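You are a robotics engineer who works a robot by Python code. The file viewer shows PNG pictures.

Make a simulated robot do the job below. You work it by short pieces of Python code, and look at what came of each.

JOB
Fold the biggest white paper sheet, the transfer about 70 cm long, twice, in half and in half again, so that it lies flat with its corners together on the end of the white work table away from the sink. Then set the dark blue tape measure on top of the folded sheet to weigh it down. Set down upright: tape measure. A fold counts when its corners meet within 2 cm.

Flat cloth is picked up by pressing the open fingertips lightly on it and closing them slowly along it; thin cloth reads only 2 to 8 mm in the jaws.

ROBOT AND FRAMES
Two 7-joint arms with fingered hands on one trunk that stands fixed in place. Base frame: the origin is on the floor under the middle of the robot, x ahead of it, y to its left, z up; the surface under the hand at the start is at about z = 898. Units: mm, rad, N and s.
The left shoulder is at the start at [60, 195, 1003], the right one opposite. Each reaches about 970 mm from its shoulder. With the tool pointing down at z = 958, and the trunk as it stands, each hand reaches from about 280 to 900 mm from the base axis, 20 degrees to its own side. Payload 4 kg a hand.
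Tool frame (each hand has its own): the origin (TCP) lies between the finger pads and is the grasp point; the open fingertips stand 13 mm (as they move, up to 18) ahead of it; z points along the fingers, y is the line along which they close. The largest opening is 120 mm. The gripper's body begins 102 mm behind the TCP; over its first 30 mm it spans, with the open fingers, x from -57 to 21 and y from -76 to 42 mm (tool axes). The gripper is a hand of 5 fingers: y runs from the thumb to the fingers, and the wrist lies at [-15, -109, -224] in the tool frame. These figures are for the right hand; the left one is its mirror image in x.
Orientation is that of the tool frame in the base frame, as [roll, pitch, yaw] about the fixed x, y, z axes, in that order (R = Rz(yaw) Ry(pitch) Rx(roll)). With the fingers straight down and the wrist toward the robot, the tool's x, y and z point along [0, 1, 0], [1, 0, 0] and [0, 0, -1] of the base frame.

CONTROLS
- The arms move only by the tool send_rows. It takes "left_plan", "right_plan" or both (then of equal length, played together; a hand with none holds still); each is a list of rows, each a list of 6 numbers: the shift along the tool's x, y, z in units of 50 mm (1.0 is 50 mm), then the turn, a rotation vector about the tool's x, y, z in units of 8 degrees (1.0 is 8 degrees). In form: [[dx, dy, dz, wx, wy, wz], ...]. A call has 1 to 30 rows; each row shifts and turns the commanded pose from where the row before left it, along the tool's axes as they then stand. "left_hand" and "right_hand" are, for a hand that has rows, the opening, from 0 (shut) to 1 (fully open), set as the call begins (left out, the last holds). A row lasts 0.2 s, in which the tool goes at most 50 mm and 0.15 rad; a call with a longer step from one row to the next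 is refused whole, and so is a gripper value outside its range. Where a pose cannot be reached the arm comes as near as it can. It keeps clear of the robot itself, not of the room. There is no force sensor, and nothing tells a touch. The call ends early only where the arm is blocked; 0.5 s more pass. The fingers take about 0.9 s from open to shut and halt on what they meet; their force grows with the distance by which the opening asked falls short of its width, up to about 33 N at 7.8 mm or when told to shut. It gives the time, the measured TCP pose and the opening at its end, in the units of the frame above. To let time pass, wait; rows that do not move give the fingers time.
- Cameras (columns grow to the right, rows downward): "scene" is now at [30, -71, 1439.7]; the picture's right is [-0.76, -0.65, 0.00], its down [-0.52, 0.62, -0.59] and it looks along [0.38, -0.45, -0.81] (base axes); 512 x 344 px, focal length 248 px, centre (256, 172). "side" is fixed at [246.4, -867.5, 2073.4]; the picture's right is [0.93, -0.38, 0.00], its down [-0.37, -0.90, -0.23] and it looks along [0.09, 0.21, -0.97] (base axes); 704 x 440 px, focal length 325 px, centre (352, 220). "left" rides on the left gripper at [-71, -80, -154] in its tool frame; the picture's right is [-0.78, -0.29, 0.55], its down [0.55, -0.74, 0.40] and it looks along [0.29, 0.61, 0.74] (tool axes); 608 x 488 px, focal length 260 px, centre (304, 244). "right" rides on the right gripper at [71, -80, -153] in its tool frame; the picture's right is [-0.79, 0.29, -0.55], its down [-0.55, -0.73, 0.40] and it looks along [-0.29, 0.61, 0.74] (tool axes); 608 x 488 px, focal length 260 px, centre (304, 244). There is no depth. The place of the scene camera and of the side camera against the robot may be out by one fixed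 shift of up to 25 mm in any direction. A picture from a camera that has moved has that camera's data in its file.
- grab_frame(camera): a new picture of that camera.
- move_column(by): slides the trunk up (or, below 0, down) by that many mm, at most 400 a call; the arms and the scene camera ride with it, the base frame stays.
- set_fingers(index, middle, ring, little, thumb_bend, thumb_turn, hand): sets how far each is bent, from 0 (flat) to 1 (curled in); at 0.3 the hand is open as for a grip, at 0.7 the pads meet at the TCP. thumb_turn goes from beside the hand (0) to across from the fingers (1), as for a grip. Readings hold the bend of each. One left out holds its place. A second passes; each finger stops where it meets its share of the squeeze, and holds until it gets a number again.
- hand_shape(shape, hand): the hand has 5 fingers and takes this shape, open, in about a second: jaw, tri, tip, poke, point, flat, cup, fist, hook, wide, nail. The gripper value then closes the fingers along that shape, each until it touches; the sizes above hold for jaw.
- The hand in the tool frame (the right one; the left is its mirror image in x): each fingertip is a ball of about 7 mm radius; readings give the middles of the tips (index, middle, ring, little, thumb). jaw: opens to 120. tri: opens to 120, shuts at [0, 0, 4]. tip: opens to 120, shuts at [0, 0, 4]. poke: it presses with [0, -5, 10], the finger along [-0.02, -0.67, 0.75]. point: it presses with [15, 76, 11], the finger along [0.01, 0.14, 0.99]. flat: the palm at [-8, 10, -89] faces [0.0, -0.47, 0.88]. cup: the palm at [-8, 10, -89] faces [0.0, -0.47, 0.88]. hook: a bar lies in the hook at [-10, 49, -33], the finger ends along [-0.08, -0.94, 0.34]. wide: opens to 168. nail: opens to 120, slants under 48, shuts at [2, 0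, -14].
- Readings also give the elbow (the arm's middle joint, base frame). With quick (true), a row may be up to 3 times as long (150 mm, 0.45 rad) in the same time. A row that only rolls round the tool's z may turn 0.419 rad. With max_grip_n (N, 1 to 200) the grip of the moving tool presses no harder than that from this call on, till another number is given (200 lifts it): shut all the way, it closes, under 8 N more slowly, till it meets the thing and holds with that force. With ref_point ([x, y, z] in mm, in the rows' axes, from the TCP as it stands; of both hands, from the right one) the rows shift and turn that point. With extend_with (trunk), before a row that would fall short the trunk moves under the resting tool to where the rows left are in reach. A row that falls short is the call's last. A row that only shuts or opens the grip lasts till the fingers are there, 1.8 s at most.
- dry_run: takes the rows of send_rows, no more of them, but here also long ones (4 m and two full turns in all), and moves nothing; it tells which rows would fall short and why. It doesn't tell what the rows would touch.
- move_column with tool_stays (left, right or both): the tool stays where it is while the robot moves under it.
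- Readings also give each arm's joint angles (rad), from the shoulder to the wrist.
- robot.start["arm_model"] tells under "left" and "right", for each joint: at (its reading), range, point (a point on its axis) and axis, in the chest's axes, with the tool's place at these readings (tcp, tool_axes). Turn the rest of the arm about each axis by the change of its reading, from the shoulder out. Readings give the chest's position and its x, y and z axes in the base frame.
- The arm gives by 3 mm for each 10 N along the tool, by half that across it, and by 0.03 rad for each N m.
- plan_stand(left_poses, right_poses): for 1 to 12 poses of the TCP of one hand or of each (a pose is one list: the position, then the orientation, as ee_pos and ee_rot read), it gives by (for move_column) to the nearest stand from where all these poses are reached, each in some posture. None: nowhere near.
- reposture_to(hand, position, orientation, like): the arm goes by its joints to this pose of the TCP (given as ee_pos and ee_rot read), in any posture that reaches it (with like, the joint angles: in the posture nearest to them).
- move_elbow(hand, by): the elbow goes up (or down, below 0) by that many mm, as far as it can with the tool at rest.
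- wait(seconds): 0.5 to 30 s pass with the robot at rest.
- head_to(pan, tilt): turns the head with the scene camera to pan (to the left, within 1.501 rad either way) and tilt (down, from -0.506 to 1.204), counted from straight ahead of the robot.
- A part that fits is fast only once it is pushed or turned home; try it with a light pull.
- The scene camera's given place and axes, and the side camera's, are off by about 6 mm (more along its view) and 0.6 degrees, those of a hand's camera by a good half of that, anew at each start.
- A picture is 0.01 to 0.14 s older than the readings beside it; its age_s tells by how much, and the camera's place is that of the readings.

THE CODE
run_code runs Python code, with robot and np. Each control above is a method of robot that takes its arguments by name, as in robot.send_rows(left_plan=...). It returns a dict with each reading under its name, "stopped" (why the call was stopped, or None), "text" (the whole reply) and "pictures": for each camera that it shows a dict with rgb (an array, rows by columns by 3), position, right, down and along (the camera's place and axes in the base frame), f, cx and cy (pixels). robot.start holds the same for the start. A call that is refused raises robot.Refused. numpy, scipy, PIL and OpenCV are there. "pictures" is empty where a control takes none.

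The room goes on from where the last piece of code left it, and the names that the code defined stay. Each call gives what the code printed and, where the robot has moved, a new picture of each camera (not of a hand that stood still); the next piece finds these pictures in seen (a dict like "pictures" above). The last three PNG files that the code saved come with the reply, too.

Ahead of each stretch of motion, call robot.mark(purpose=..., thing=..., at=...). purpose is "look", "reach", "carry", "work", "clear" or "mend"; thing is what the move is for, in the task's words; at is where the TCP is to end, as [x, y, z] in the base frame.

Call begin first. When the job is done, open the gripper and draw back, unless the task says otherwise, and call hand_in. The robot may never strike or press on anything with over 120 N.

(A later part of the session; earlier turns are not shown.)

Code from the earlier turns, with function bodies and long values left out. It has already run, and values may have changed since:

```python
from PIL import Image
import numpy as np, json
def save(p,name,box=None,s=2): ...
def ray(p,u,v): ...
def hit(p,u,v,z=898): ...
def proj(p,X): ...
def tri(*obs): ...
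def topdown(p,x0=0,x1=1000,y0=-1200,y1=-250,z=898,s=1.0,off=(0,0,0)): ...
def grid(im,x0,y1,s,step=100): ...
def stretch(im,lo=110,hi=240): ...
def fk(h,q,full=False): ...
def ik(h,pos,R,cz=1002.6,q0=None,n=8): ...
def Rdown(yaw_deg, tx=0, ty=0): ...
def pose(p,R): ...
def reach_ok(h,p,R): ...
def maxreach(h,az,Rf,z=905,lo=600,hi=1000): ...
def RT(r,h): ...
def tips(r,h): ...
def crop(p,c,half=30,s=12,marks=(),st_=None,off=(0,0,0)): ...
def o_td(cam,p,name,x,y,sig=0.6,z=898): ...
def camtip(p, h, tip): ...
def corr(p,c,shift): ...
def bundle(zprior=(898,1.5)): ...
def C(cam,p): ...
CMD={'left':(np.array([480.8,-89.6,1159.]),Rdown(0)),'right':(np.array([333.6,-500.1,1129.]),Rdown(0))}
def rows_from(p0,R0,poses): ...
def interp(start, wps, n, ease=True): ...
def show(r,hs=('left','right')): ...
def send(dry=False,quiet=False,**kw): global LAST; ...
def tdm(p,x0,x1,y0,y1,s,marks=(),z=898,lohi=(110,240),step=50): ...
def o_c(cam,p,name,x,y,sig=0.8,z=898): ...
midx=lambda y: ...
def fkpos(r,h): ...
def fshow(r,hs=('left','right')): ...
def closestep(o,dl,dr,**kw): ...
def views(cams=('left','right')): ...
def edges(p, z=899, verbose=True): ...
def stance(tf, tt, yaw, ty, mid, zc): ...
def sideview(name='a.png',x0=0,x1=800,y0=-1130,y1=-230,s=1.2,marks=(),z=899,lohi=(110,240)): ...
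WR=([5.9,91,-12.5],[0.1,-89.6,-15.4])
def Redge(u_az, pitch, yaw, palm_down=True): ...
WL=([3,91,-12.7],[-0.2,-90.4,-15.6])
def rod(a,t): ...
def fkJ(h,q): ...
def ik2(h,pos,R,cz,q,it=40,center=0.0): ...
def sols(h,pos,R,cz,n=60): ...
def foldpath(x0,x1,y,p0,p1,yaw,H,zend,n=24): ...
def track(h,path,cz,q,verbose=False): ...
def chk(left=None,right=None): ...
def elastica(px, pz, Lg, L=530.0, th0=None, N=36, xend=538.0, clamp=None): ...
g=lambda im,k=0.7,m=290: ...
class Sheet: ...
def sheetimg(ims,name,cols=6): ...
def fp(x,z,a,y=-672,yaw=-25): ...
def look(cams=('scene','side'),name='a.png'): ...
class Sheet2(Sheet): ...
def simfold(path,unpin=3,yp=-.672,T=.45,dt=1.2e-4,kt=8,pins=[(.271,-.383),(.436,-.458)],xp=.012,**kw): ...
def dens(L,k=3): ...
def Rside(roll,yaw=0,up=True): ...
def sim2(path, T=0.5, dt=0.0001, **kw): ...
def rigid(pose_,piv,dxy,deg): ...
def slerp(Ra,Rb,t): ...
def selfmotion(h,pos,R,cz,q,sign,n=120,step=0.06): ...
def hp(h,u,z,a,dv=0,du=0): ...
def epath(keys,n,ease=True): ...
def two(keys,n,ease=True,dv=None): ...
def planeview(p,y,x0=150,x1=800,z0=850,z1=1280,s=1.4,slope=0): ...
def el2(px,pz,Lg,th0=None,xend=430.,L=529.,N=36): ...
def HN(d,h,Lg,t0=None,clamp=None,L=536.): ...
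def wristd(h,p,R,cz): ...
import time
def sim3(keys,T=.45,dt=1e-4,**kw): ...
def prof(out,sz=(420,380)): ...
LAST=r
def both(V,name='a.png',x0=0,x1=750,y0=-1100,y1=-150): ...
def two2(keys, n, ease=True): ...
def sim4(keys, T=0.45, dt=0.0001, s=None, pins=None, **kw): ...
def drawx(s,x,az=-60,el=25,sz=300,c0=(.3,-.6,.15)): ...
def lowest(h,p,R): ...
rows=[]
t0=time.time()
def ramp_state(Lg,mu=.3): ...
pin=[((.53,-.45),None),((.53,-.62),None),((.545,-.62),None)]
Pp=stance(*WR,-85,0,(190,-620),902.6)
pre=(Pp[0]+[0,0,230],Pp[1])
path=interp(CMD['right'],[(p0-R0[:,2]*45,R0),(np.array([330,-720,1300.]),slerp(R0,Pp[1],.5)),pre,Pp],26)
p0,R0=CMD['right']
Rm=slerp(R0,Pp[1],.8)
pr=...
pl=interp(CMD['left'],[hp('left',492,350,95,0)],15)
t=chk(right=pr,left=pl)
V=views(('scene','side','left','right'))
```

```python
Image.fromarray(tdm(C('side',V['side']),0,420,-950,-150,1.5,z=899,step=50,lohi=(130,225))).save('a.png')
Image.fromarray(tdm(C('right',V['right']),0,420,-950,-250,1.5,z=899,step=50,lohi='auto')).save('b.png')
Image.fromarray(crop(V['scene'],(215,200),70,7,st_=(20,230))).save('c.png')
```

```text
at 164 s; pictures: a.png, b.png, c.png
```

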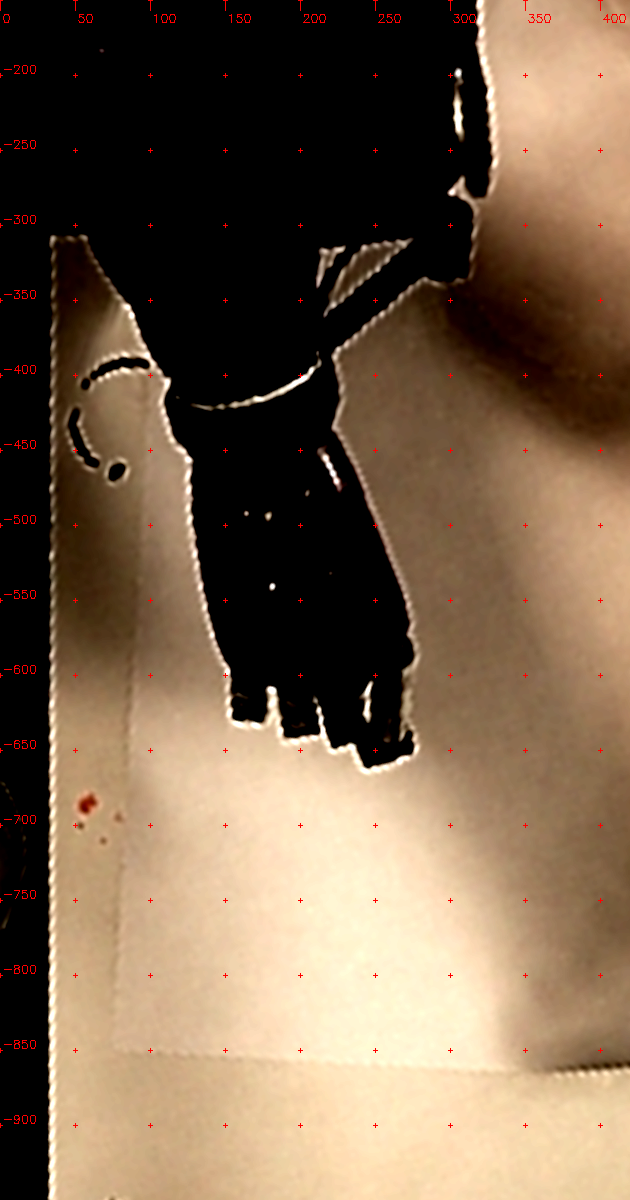

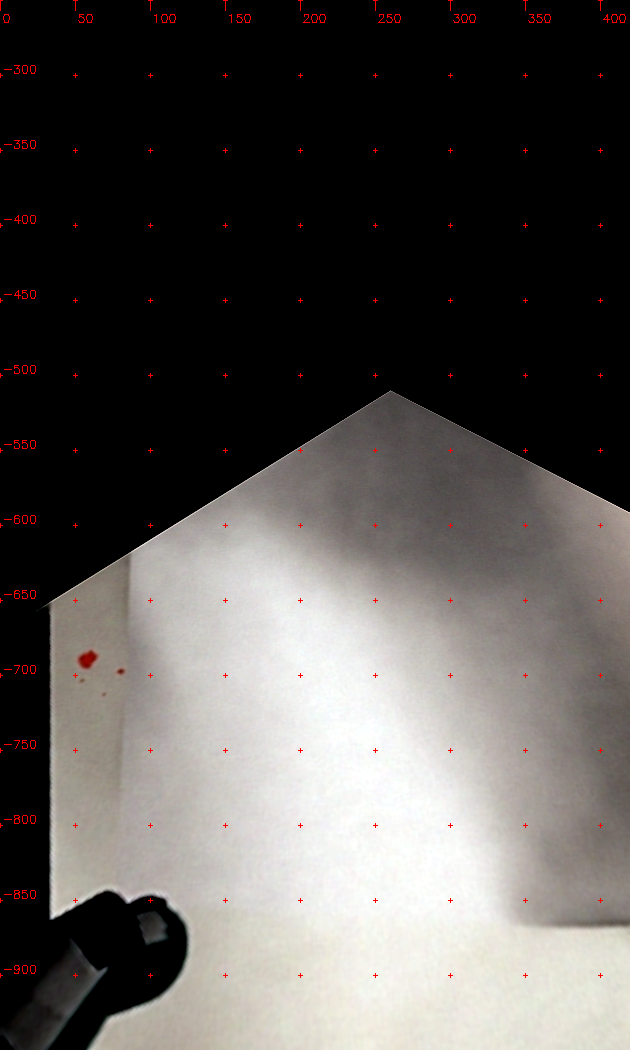

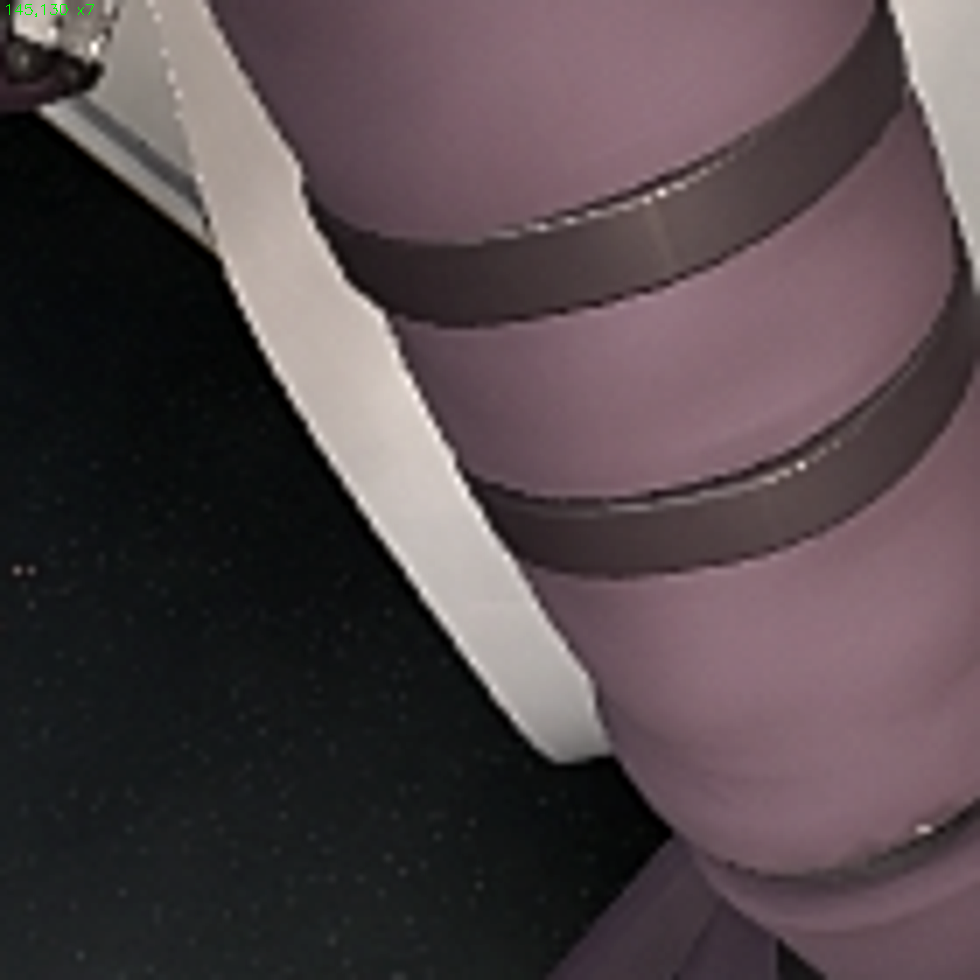

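```python
PIN=stance(*WR,-93,0,(152,-555),902.8)
path=interp(CMD['right'],[(np.array([175,-590,1080.]),slerp(CMD['right'][1],PIN[1],.85)),(PIN[0]+[0,0,25],PIN[1])],11)+[(PIN[0]+[0,0,12],PIN[1]),(PIN[0]+[0,0,4],PIN[1]),PIN]
t=chk(right=path);print(t)
for cz in (1166,):
    e,q,pts=ik2('right',*PIN,cz,LAST['right_joint angles'],80,1.0);print(e,np.round(q,2),pts[3])
if 'short' not in t:
    robot.mark(purpose='reach',thing='white paper sheet (lower half, to pin it)',at=PIN[0].round().tolist())
    r=robot.hand_shape(shape='wide',hand='right');print(r['right_width'],r['right_fingertips'])
    r=send(right=path,right_hand=1.0);print(tips(r,'right'))
    V=views(('scene','side','right'));both(V,x1=850)
```

```text
every row is in reach
0.16254966704543658 [-0.7 -0.5 -1.7  2.4  1.  -0.9 -0.9] [ -52.8 -427.  1409.5]
166.7 [[6.0, 90.2, -11.6], [-10.2, 88.5, -11.1], [-27.0, 81.5, -12.2], [-49.0, 82.2, -27.0], [0.4, -89.6, -14.5]]
t 170.0 stopped None chest 1167.1
right [ 147.5 -554.1  892.1] err [-1.5  0.3  3.3] rot [ 0.  -0.2 -0.1] w 167.9 elbow [10.2, -408.7, 1445.9]
[[ 148.9 -645.1  907.2]
 [ 131.7 -644.2  906. ]
 [ 115.7 -645.   910.8]
 [  97.8 -642.3  929.8]
 [ 151.7 -462.9  906.8]]
at 170 s; pictures: scene, right, side, a.png
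```

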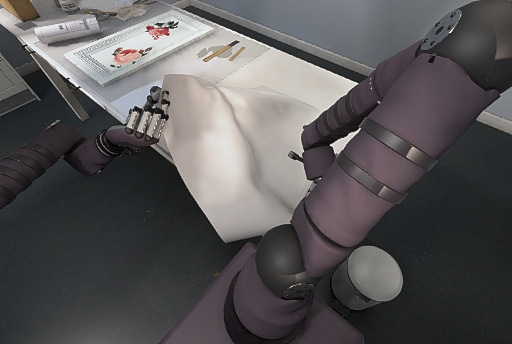

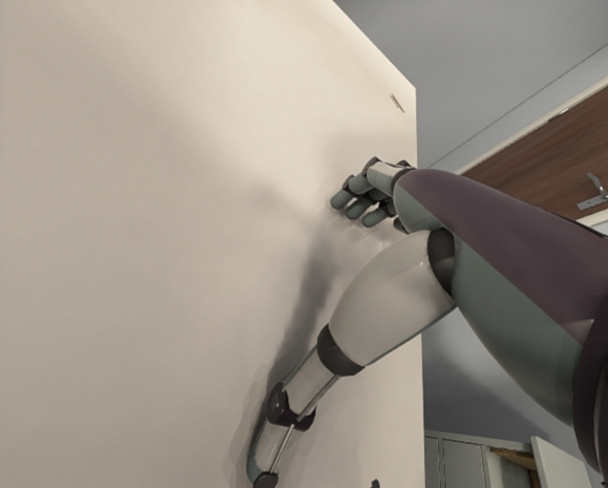

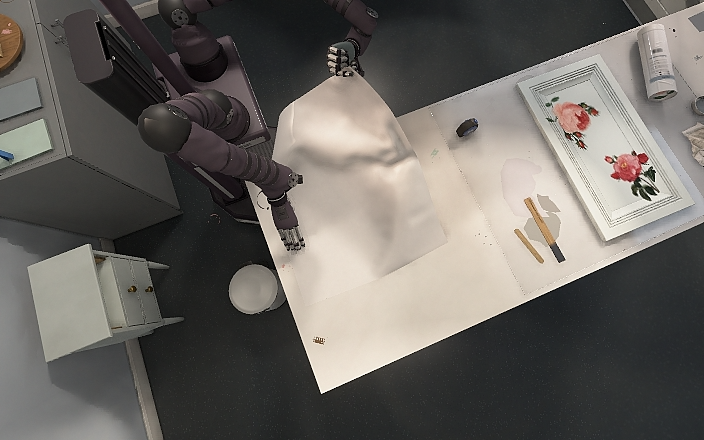

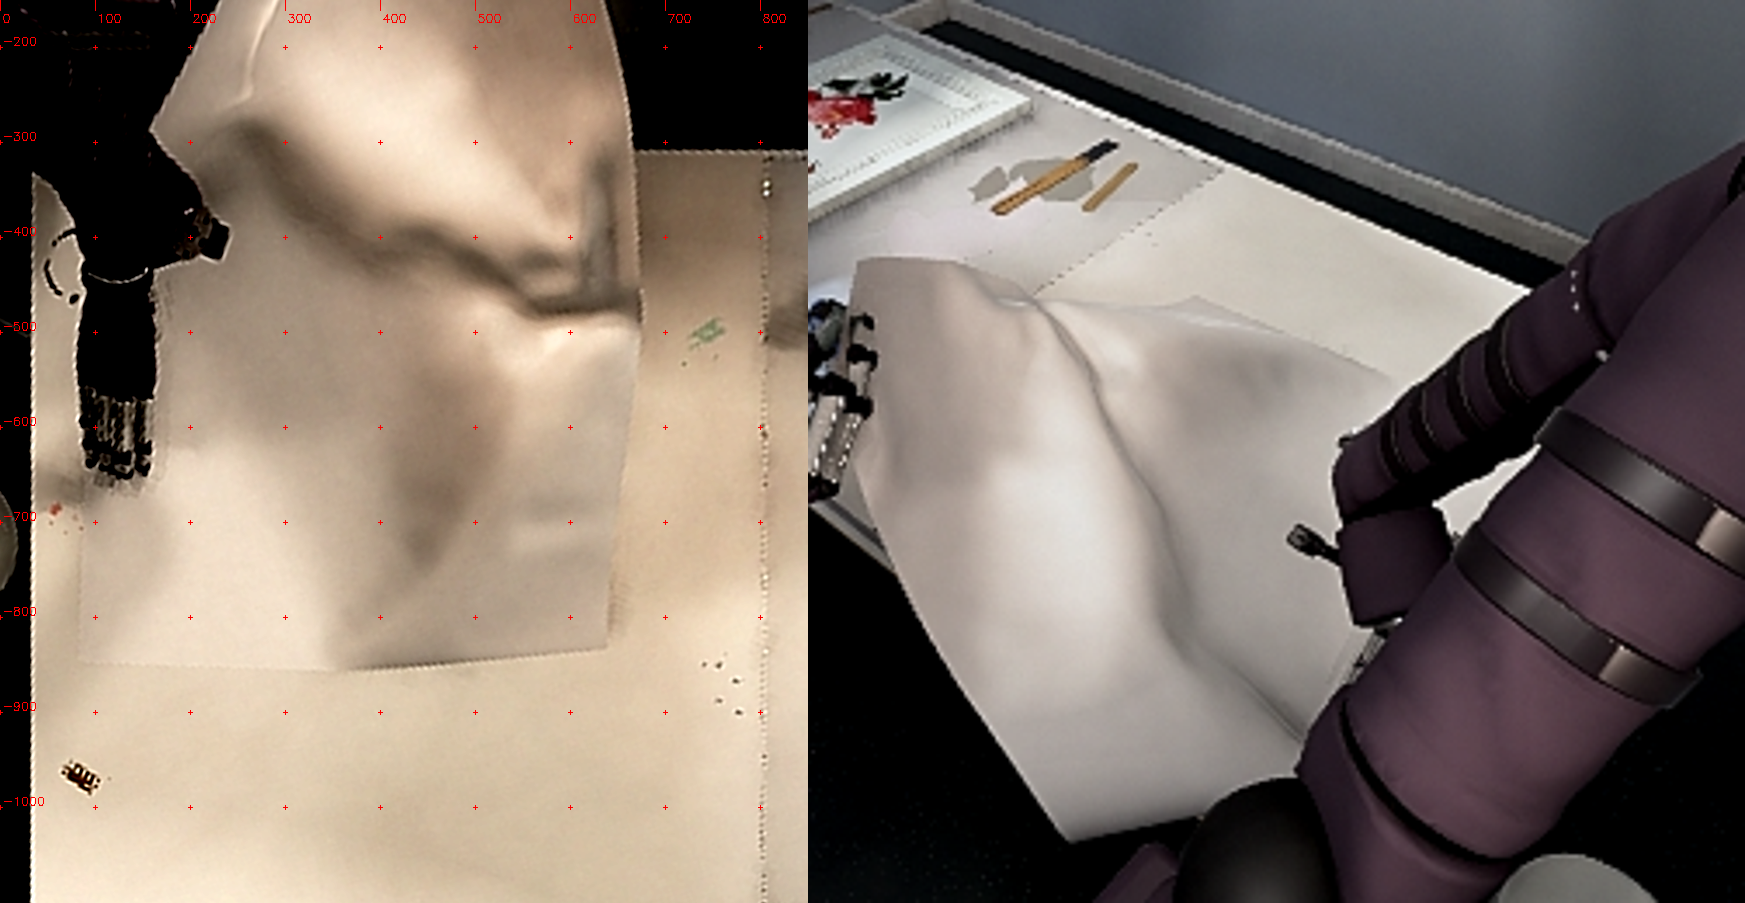

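```python
robot.mark(purpose='work',thing='white paper sheet',at=[162,-663,890])
PIN2=rigid(PIN,(152,-555),(12,-108),2.0)
pr=interp(CMD['right'],[PIN2],10)
pl=interp(CMD['left'],[hp('left',540,225,100,-9)],10)
t=chk(right=pr,left=pl);print(t)
if 'short' not in t:
    r=send(right=pr,left=pl);time.sleep(1)
    V=views(('scene','side','right','left'));both(V,x1=850)
```

```text
every row is in reach
t 172.9 stopped None chest 1166.9
left [ 529.3 -295.4 1111.3] err [-0.1  0.2 -1.3] rot [-0.   0.2 -0. ] w 0.1 elbow [409.2, 148.5, 1128.9]
right [ 161.  -661.7  890.8] err [-0.   0.8  2. ] rot [-0.1 -0.3 -0.4] w 167.8 elbow [-8.6, -435.9, 1411.5]
at 174 s; pictures: scene, right, left, side, a.png
```

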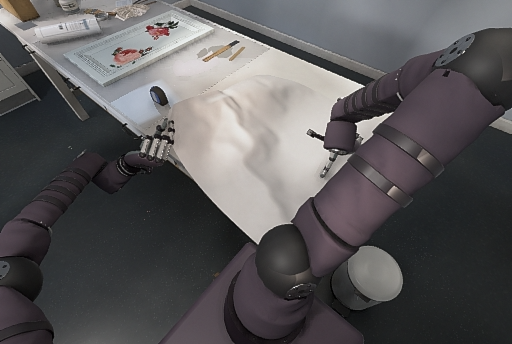

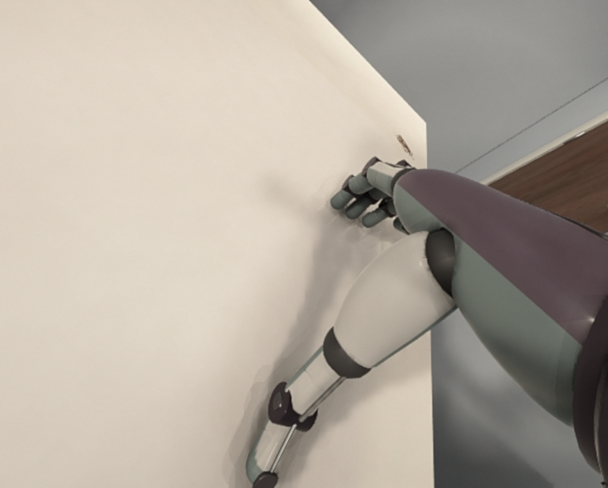

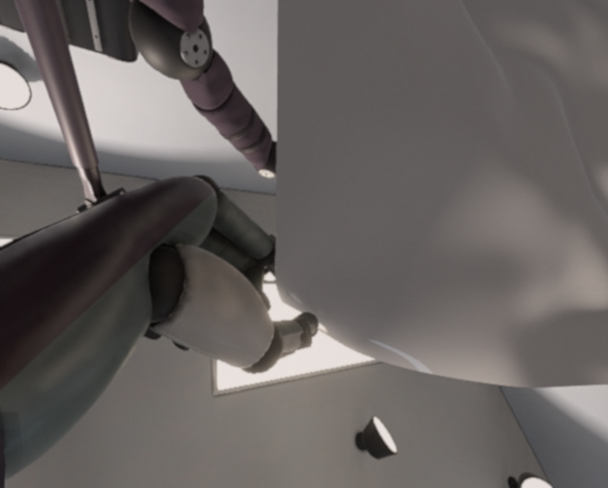

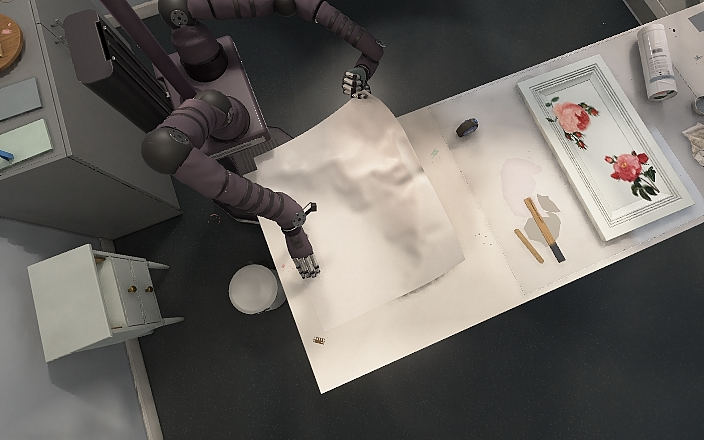

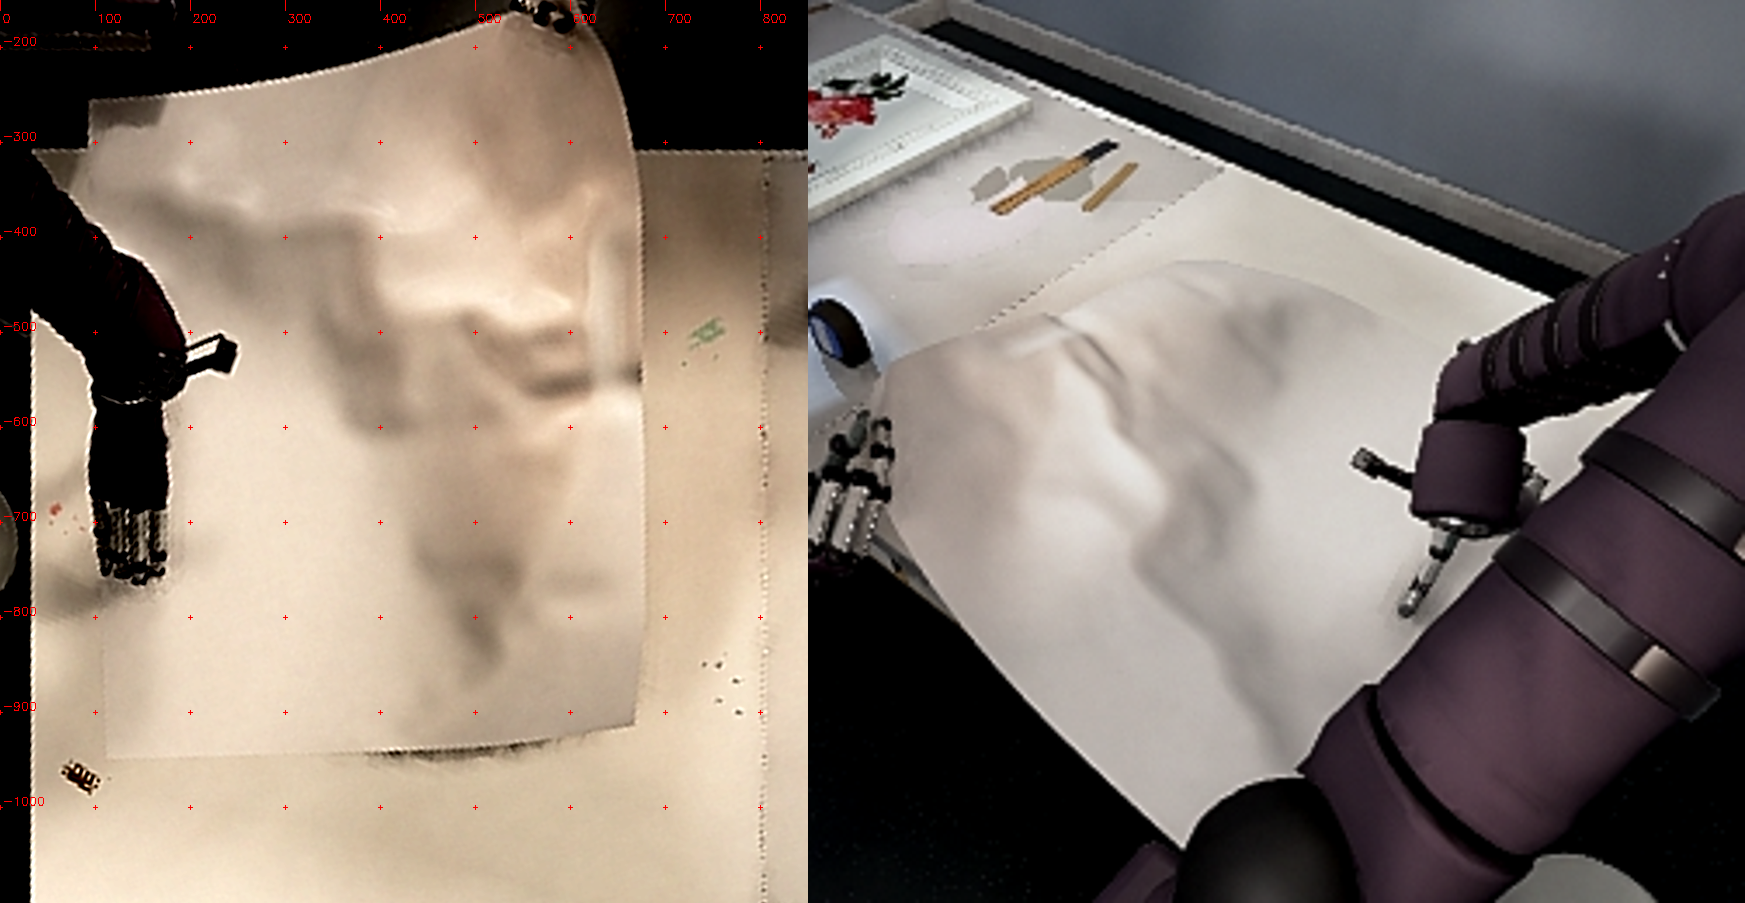

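```python
robot.mark(purpose='work',thing='white paper sheet',at=[420,-280,1095])
PIN3=rigid(PIN2,(164,-663),(116,-2),-1.5)
pr=interp(CMD['right'],[PIN3],11)+[PIN3]*5
pl=interp(CMD['left'],[hp('left',516,250,88,-2),hp('left',498,240,72,2),hp('left',415,203,52,2)],16)
t=chk(right=pr,left=pl);print(t)
if 'short' not in t:
    r=send(right=pr,left=pl);time.sleep(1)
    V=views(('scene','side','right','left'));both(V,x1=850)
```

```text
every row is in reach
t 178.3 stopped None chest 1166.8
left [ 414.7 -282.4 1091.3] err [-0.1 -0.   0.7] rot [ 0.1  0.1 -0.1] w 0.1 elbow [408.7, 182.3, 1233.9]
right [ 275.6 -662.7  891.3] err [-1.4  1.7  2.5] rot [-0.  -0.3 -0.5] w 167.6 elbow [23.2, -485.3, 1367.4]
at 180 s; pictures: scene, right, left, side, a.png
```

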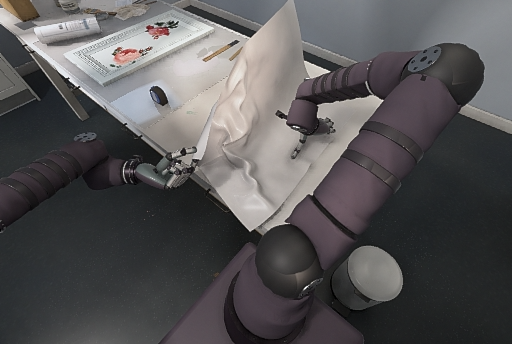

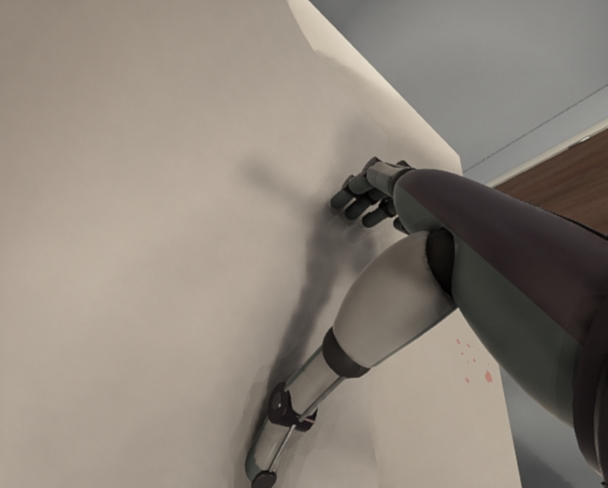

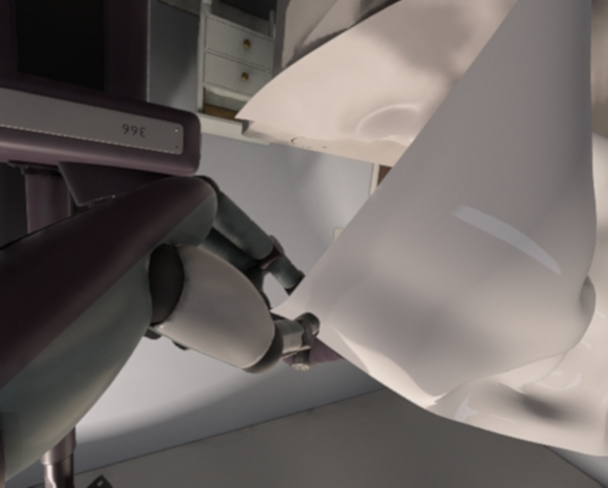

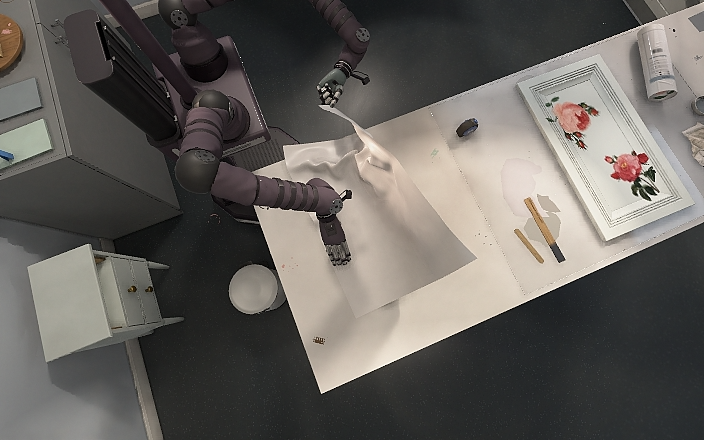

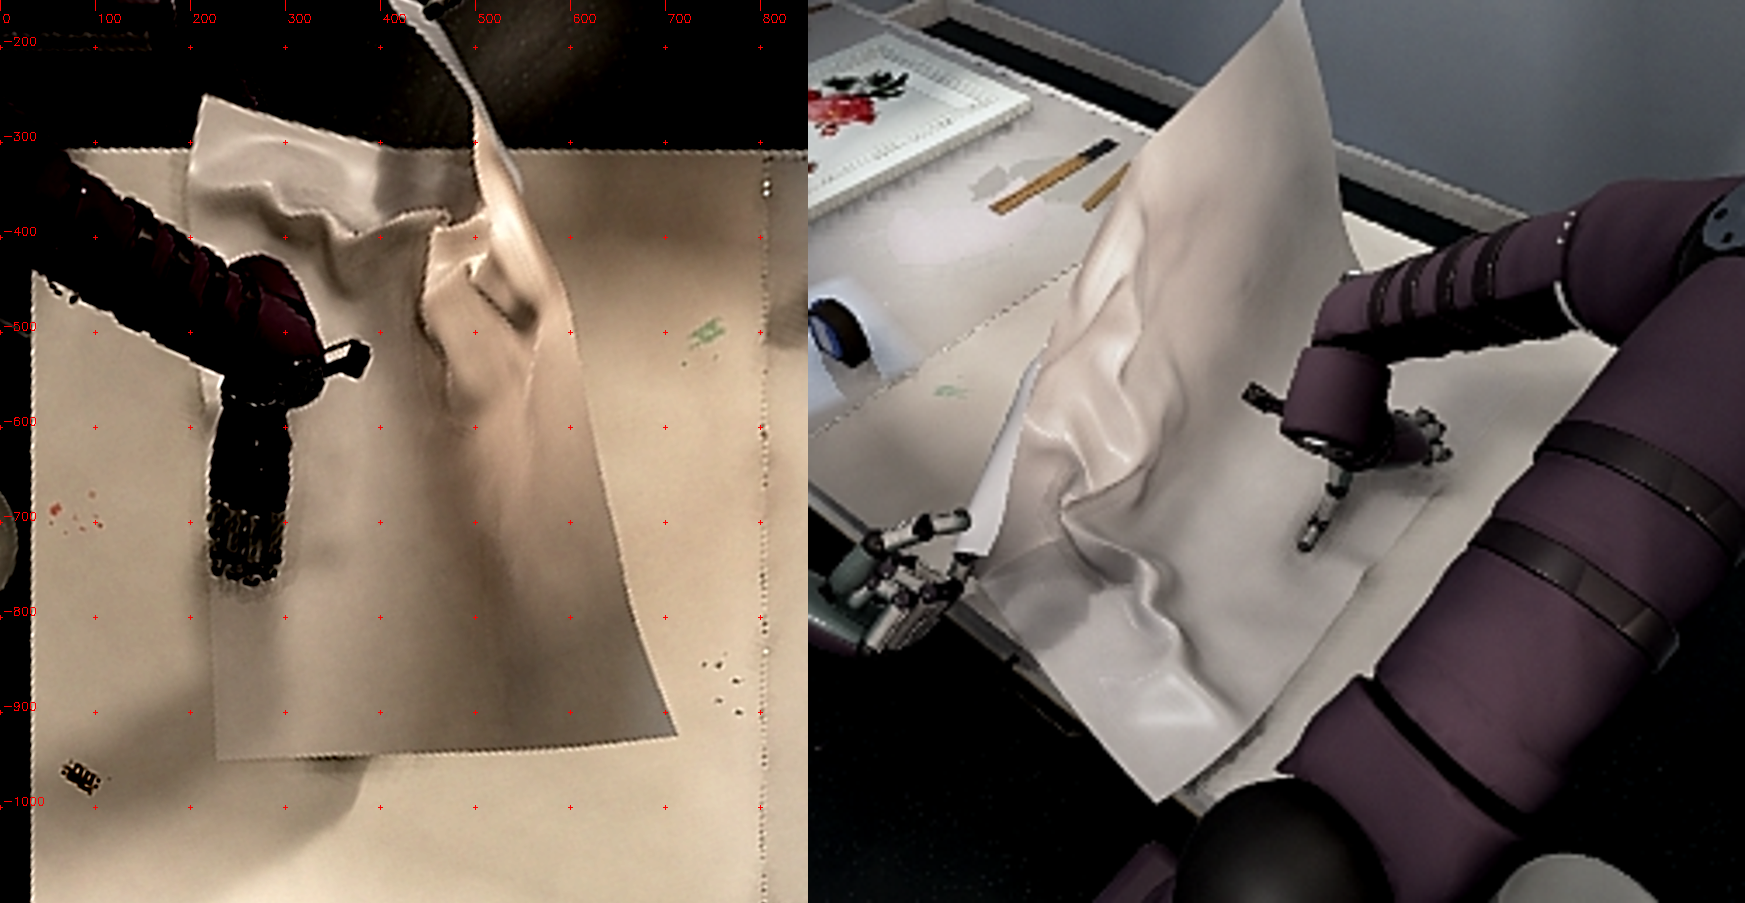

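```python
Image.fromarray(tdm(C('side',V['side']),150,750,-700,-150,2,z=899,step=50,lohi=(90,235))).save('a.png')
Image.fromarray(stretch(V['scene']['rgb'],70,230)).crop((160,0,350,240)).resize((950,1200),Image.BICUBIC).save('b.png')
cs,cd=C('scene',V['scene']),C('side',V['side'])
print('D',tri((cs,293,0),(cd,477,258)));print('B',tri((cs,251,231),(cd,284,146)))
print(LAST['left_fingertips'])
```

```text
D (array([ 570.1, -909.1, 1233.5]), [array([-1. , -0.5]), array([-1. ,  1.1])])
B (array([ 215.3, -263.7,  919.9]), [array([-0.9, -0.4]), array([-0.5,  0.5])])
[[-1.5, 0.5, 6.2], [8.0, -5.6, -70.6], [23.9, -5.8, -77.9], [38.4, -6.9, -84.0], [5.9, -8.6, 4.1]]
at 180 s; pictures: a.png, b.png
```

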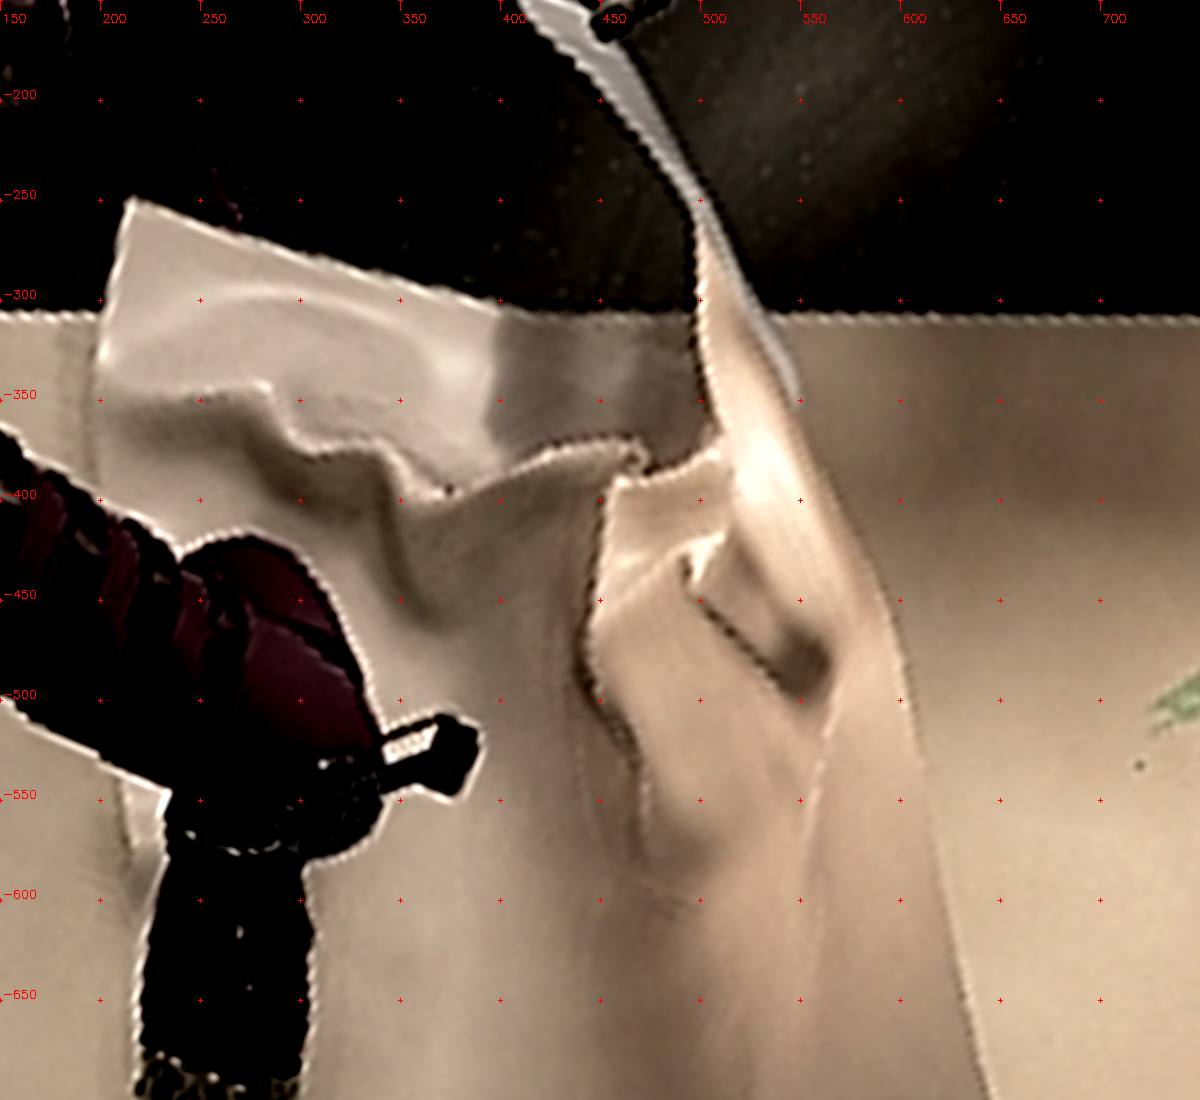

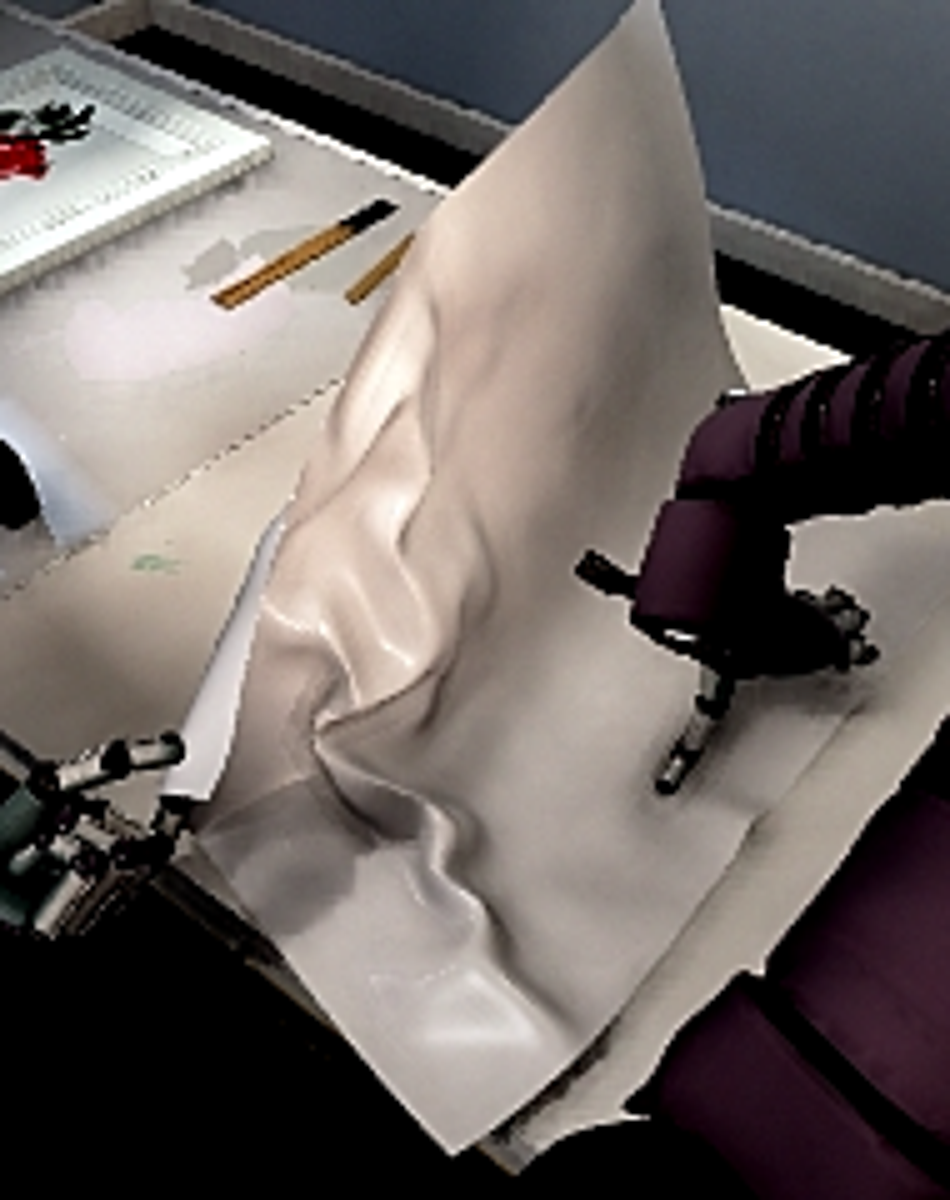

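```python
robot.mark(purpose='mend',thing='white paper sheet',at=[500,-270,1205])
pl=interp(CMD['left'],[hp('left',470,275,72,10),hp('left',510,318,88,12)],9)
t=chk(left=pl);print(t)
if 'short' not in t:
    r=send(left=pl);time.sleep(1)
    V=views(('scene','side','right','left'));both(V,x1=850)
```

```text
every row is in reach
t 182.5 stopped None chest 1166.8
left [ 501.7 -273.9 1203.8] err [-0.6  0.2 -1. ] rot [-0.  -0.3 -0.2] w 0.1 elbow [410.8, 188.6, 1214.2]
at 184 s; pictures: scene, left, side, a.png
```

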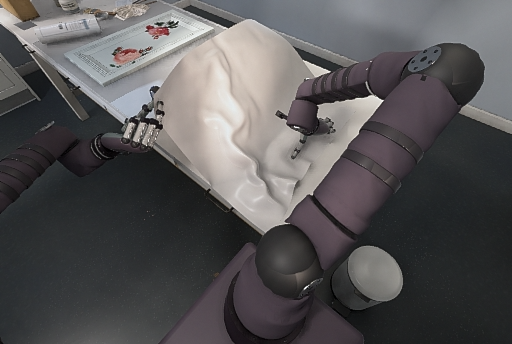

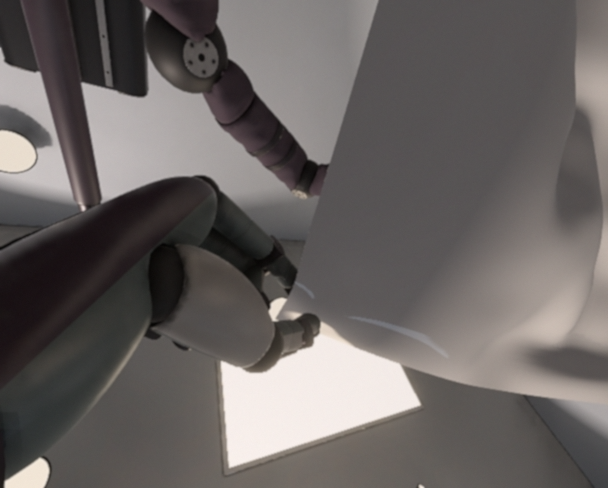

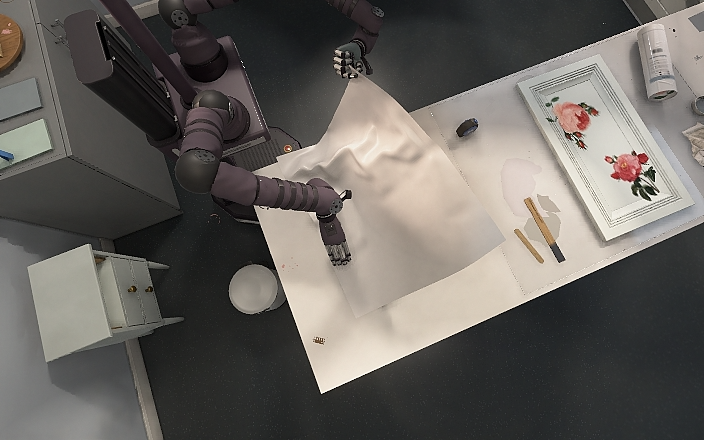

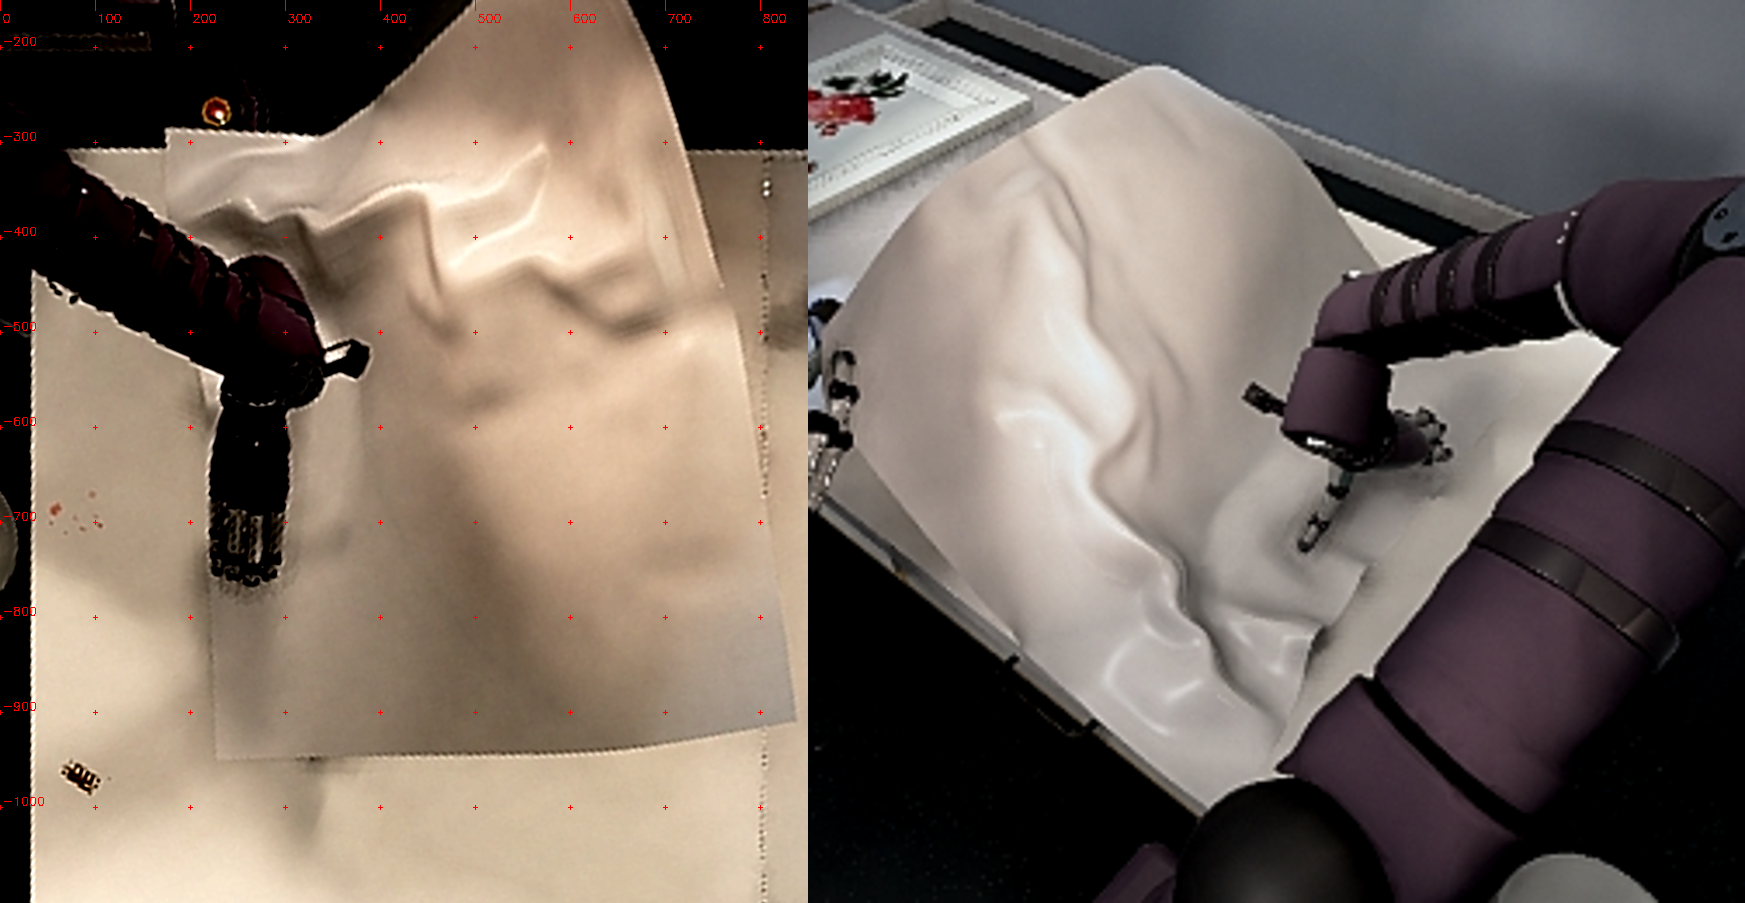

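```python
Image.fromarray(tdm(C('side',V['side']),130,850,-720,-100,1.7,z=899,step=100,lohi=(110,235))).save('a.png')
Image.fromarray(stretch(V['scene']['rgb'],80,235)).crop((140,10,350,240)).resize((1050,1150),Image.BICUBIC).save('b.png')
cs,cd=C('scene',V['scene']),C('side',V['side'])
print(robot.start['text'][:3000])
```

```text
clock: 0.0
left_ee_pos: [481.7, -89.8, 1159.8]
left_ee_rot: [3.141, -0.001, 1.571]
left_width: 119.5
left_shape: jaw
left_bend: [0.3, 0.3, 0.3, 0.3, 0.3, 0.97]
left_fingertips: [[-6.5, 67.9, 5.1], [11.5, 67.1, 4.8], [27.8, 67.7, 0.4], [43.1, 68.8, -18.8], [-0.3, -66.3, 2.1]]
left_joint angles: [-0.648, 0.318, 0.188, 1.408, 2.358, -1.255, -2.25]
left_elbow: [171.3, 217.0, 1341.2]
right_ee_pos: [333.7, -499.9, 1128.0]
right_ee_rot: [-3.14, -0.001, 1.57]
right_width: 119.6
right_shape: jaw
right_bend: [0.3, 0.3, 0.3, 0.3, 0.3, 0.97]
right_fingertips: [[6.6, 66.6, 4.7], [-10.7, 66.6, 4.5], [-28.1, 67.4, -0.2], [-42.4, 68.7, -17.4], [-0.3, -67.1, 1.3]]
right_joint angles: [0.614, -0.405, 0.031, 1.773, 0.131, 1.059, -0.721]
right_elbow: [-24.1, -254.4, 1344.0]
trunk travel left (down, up): [-425.0, 165.0]
chest position: [0.5, -1.8, 1002.6]
chest axes: [[1.0, 0.0, -0.0008], [0.0, 1.0, 0.001], [0.0008, -0.001, 1.0]]
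head pan, tilt: [-0.869, 0.944]
at 184 s; pictures: a.png, b.png
```

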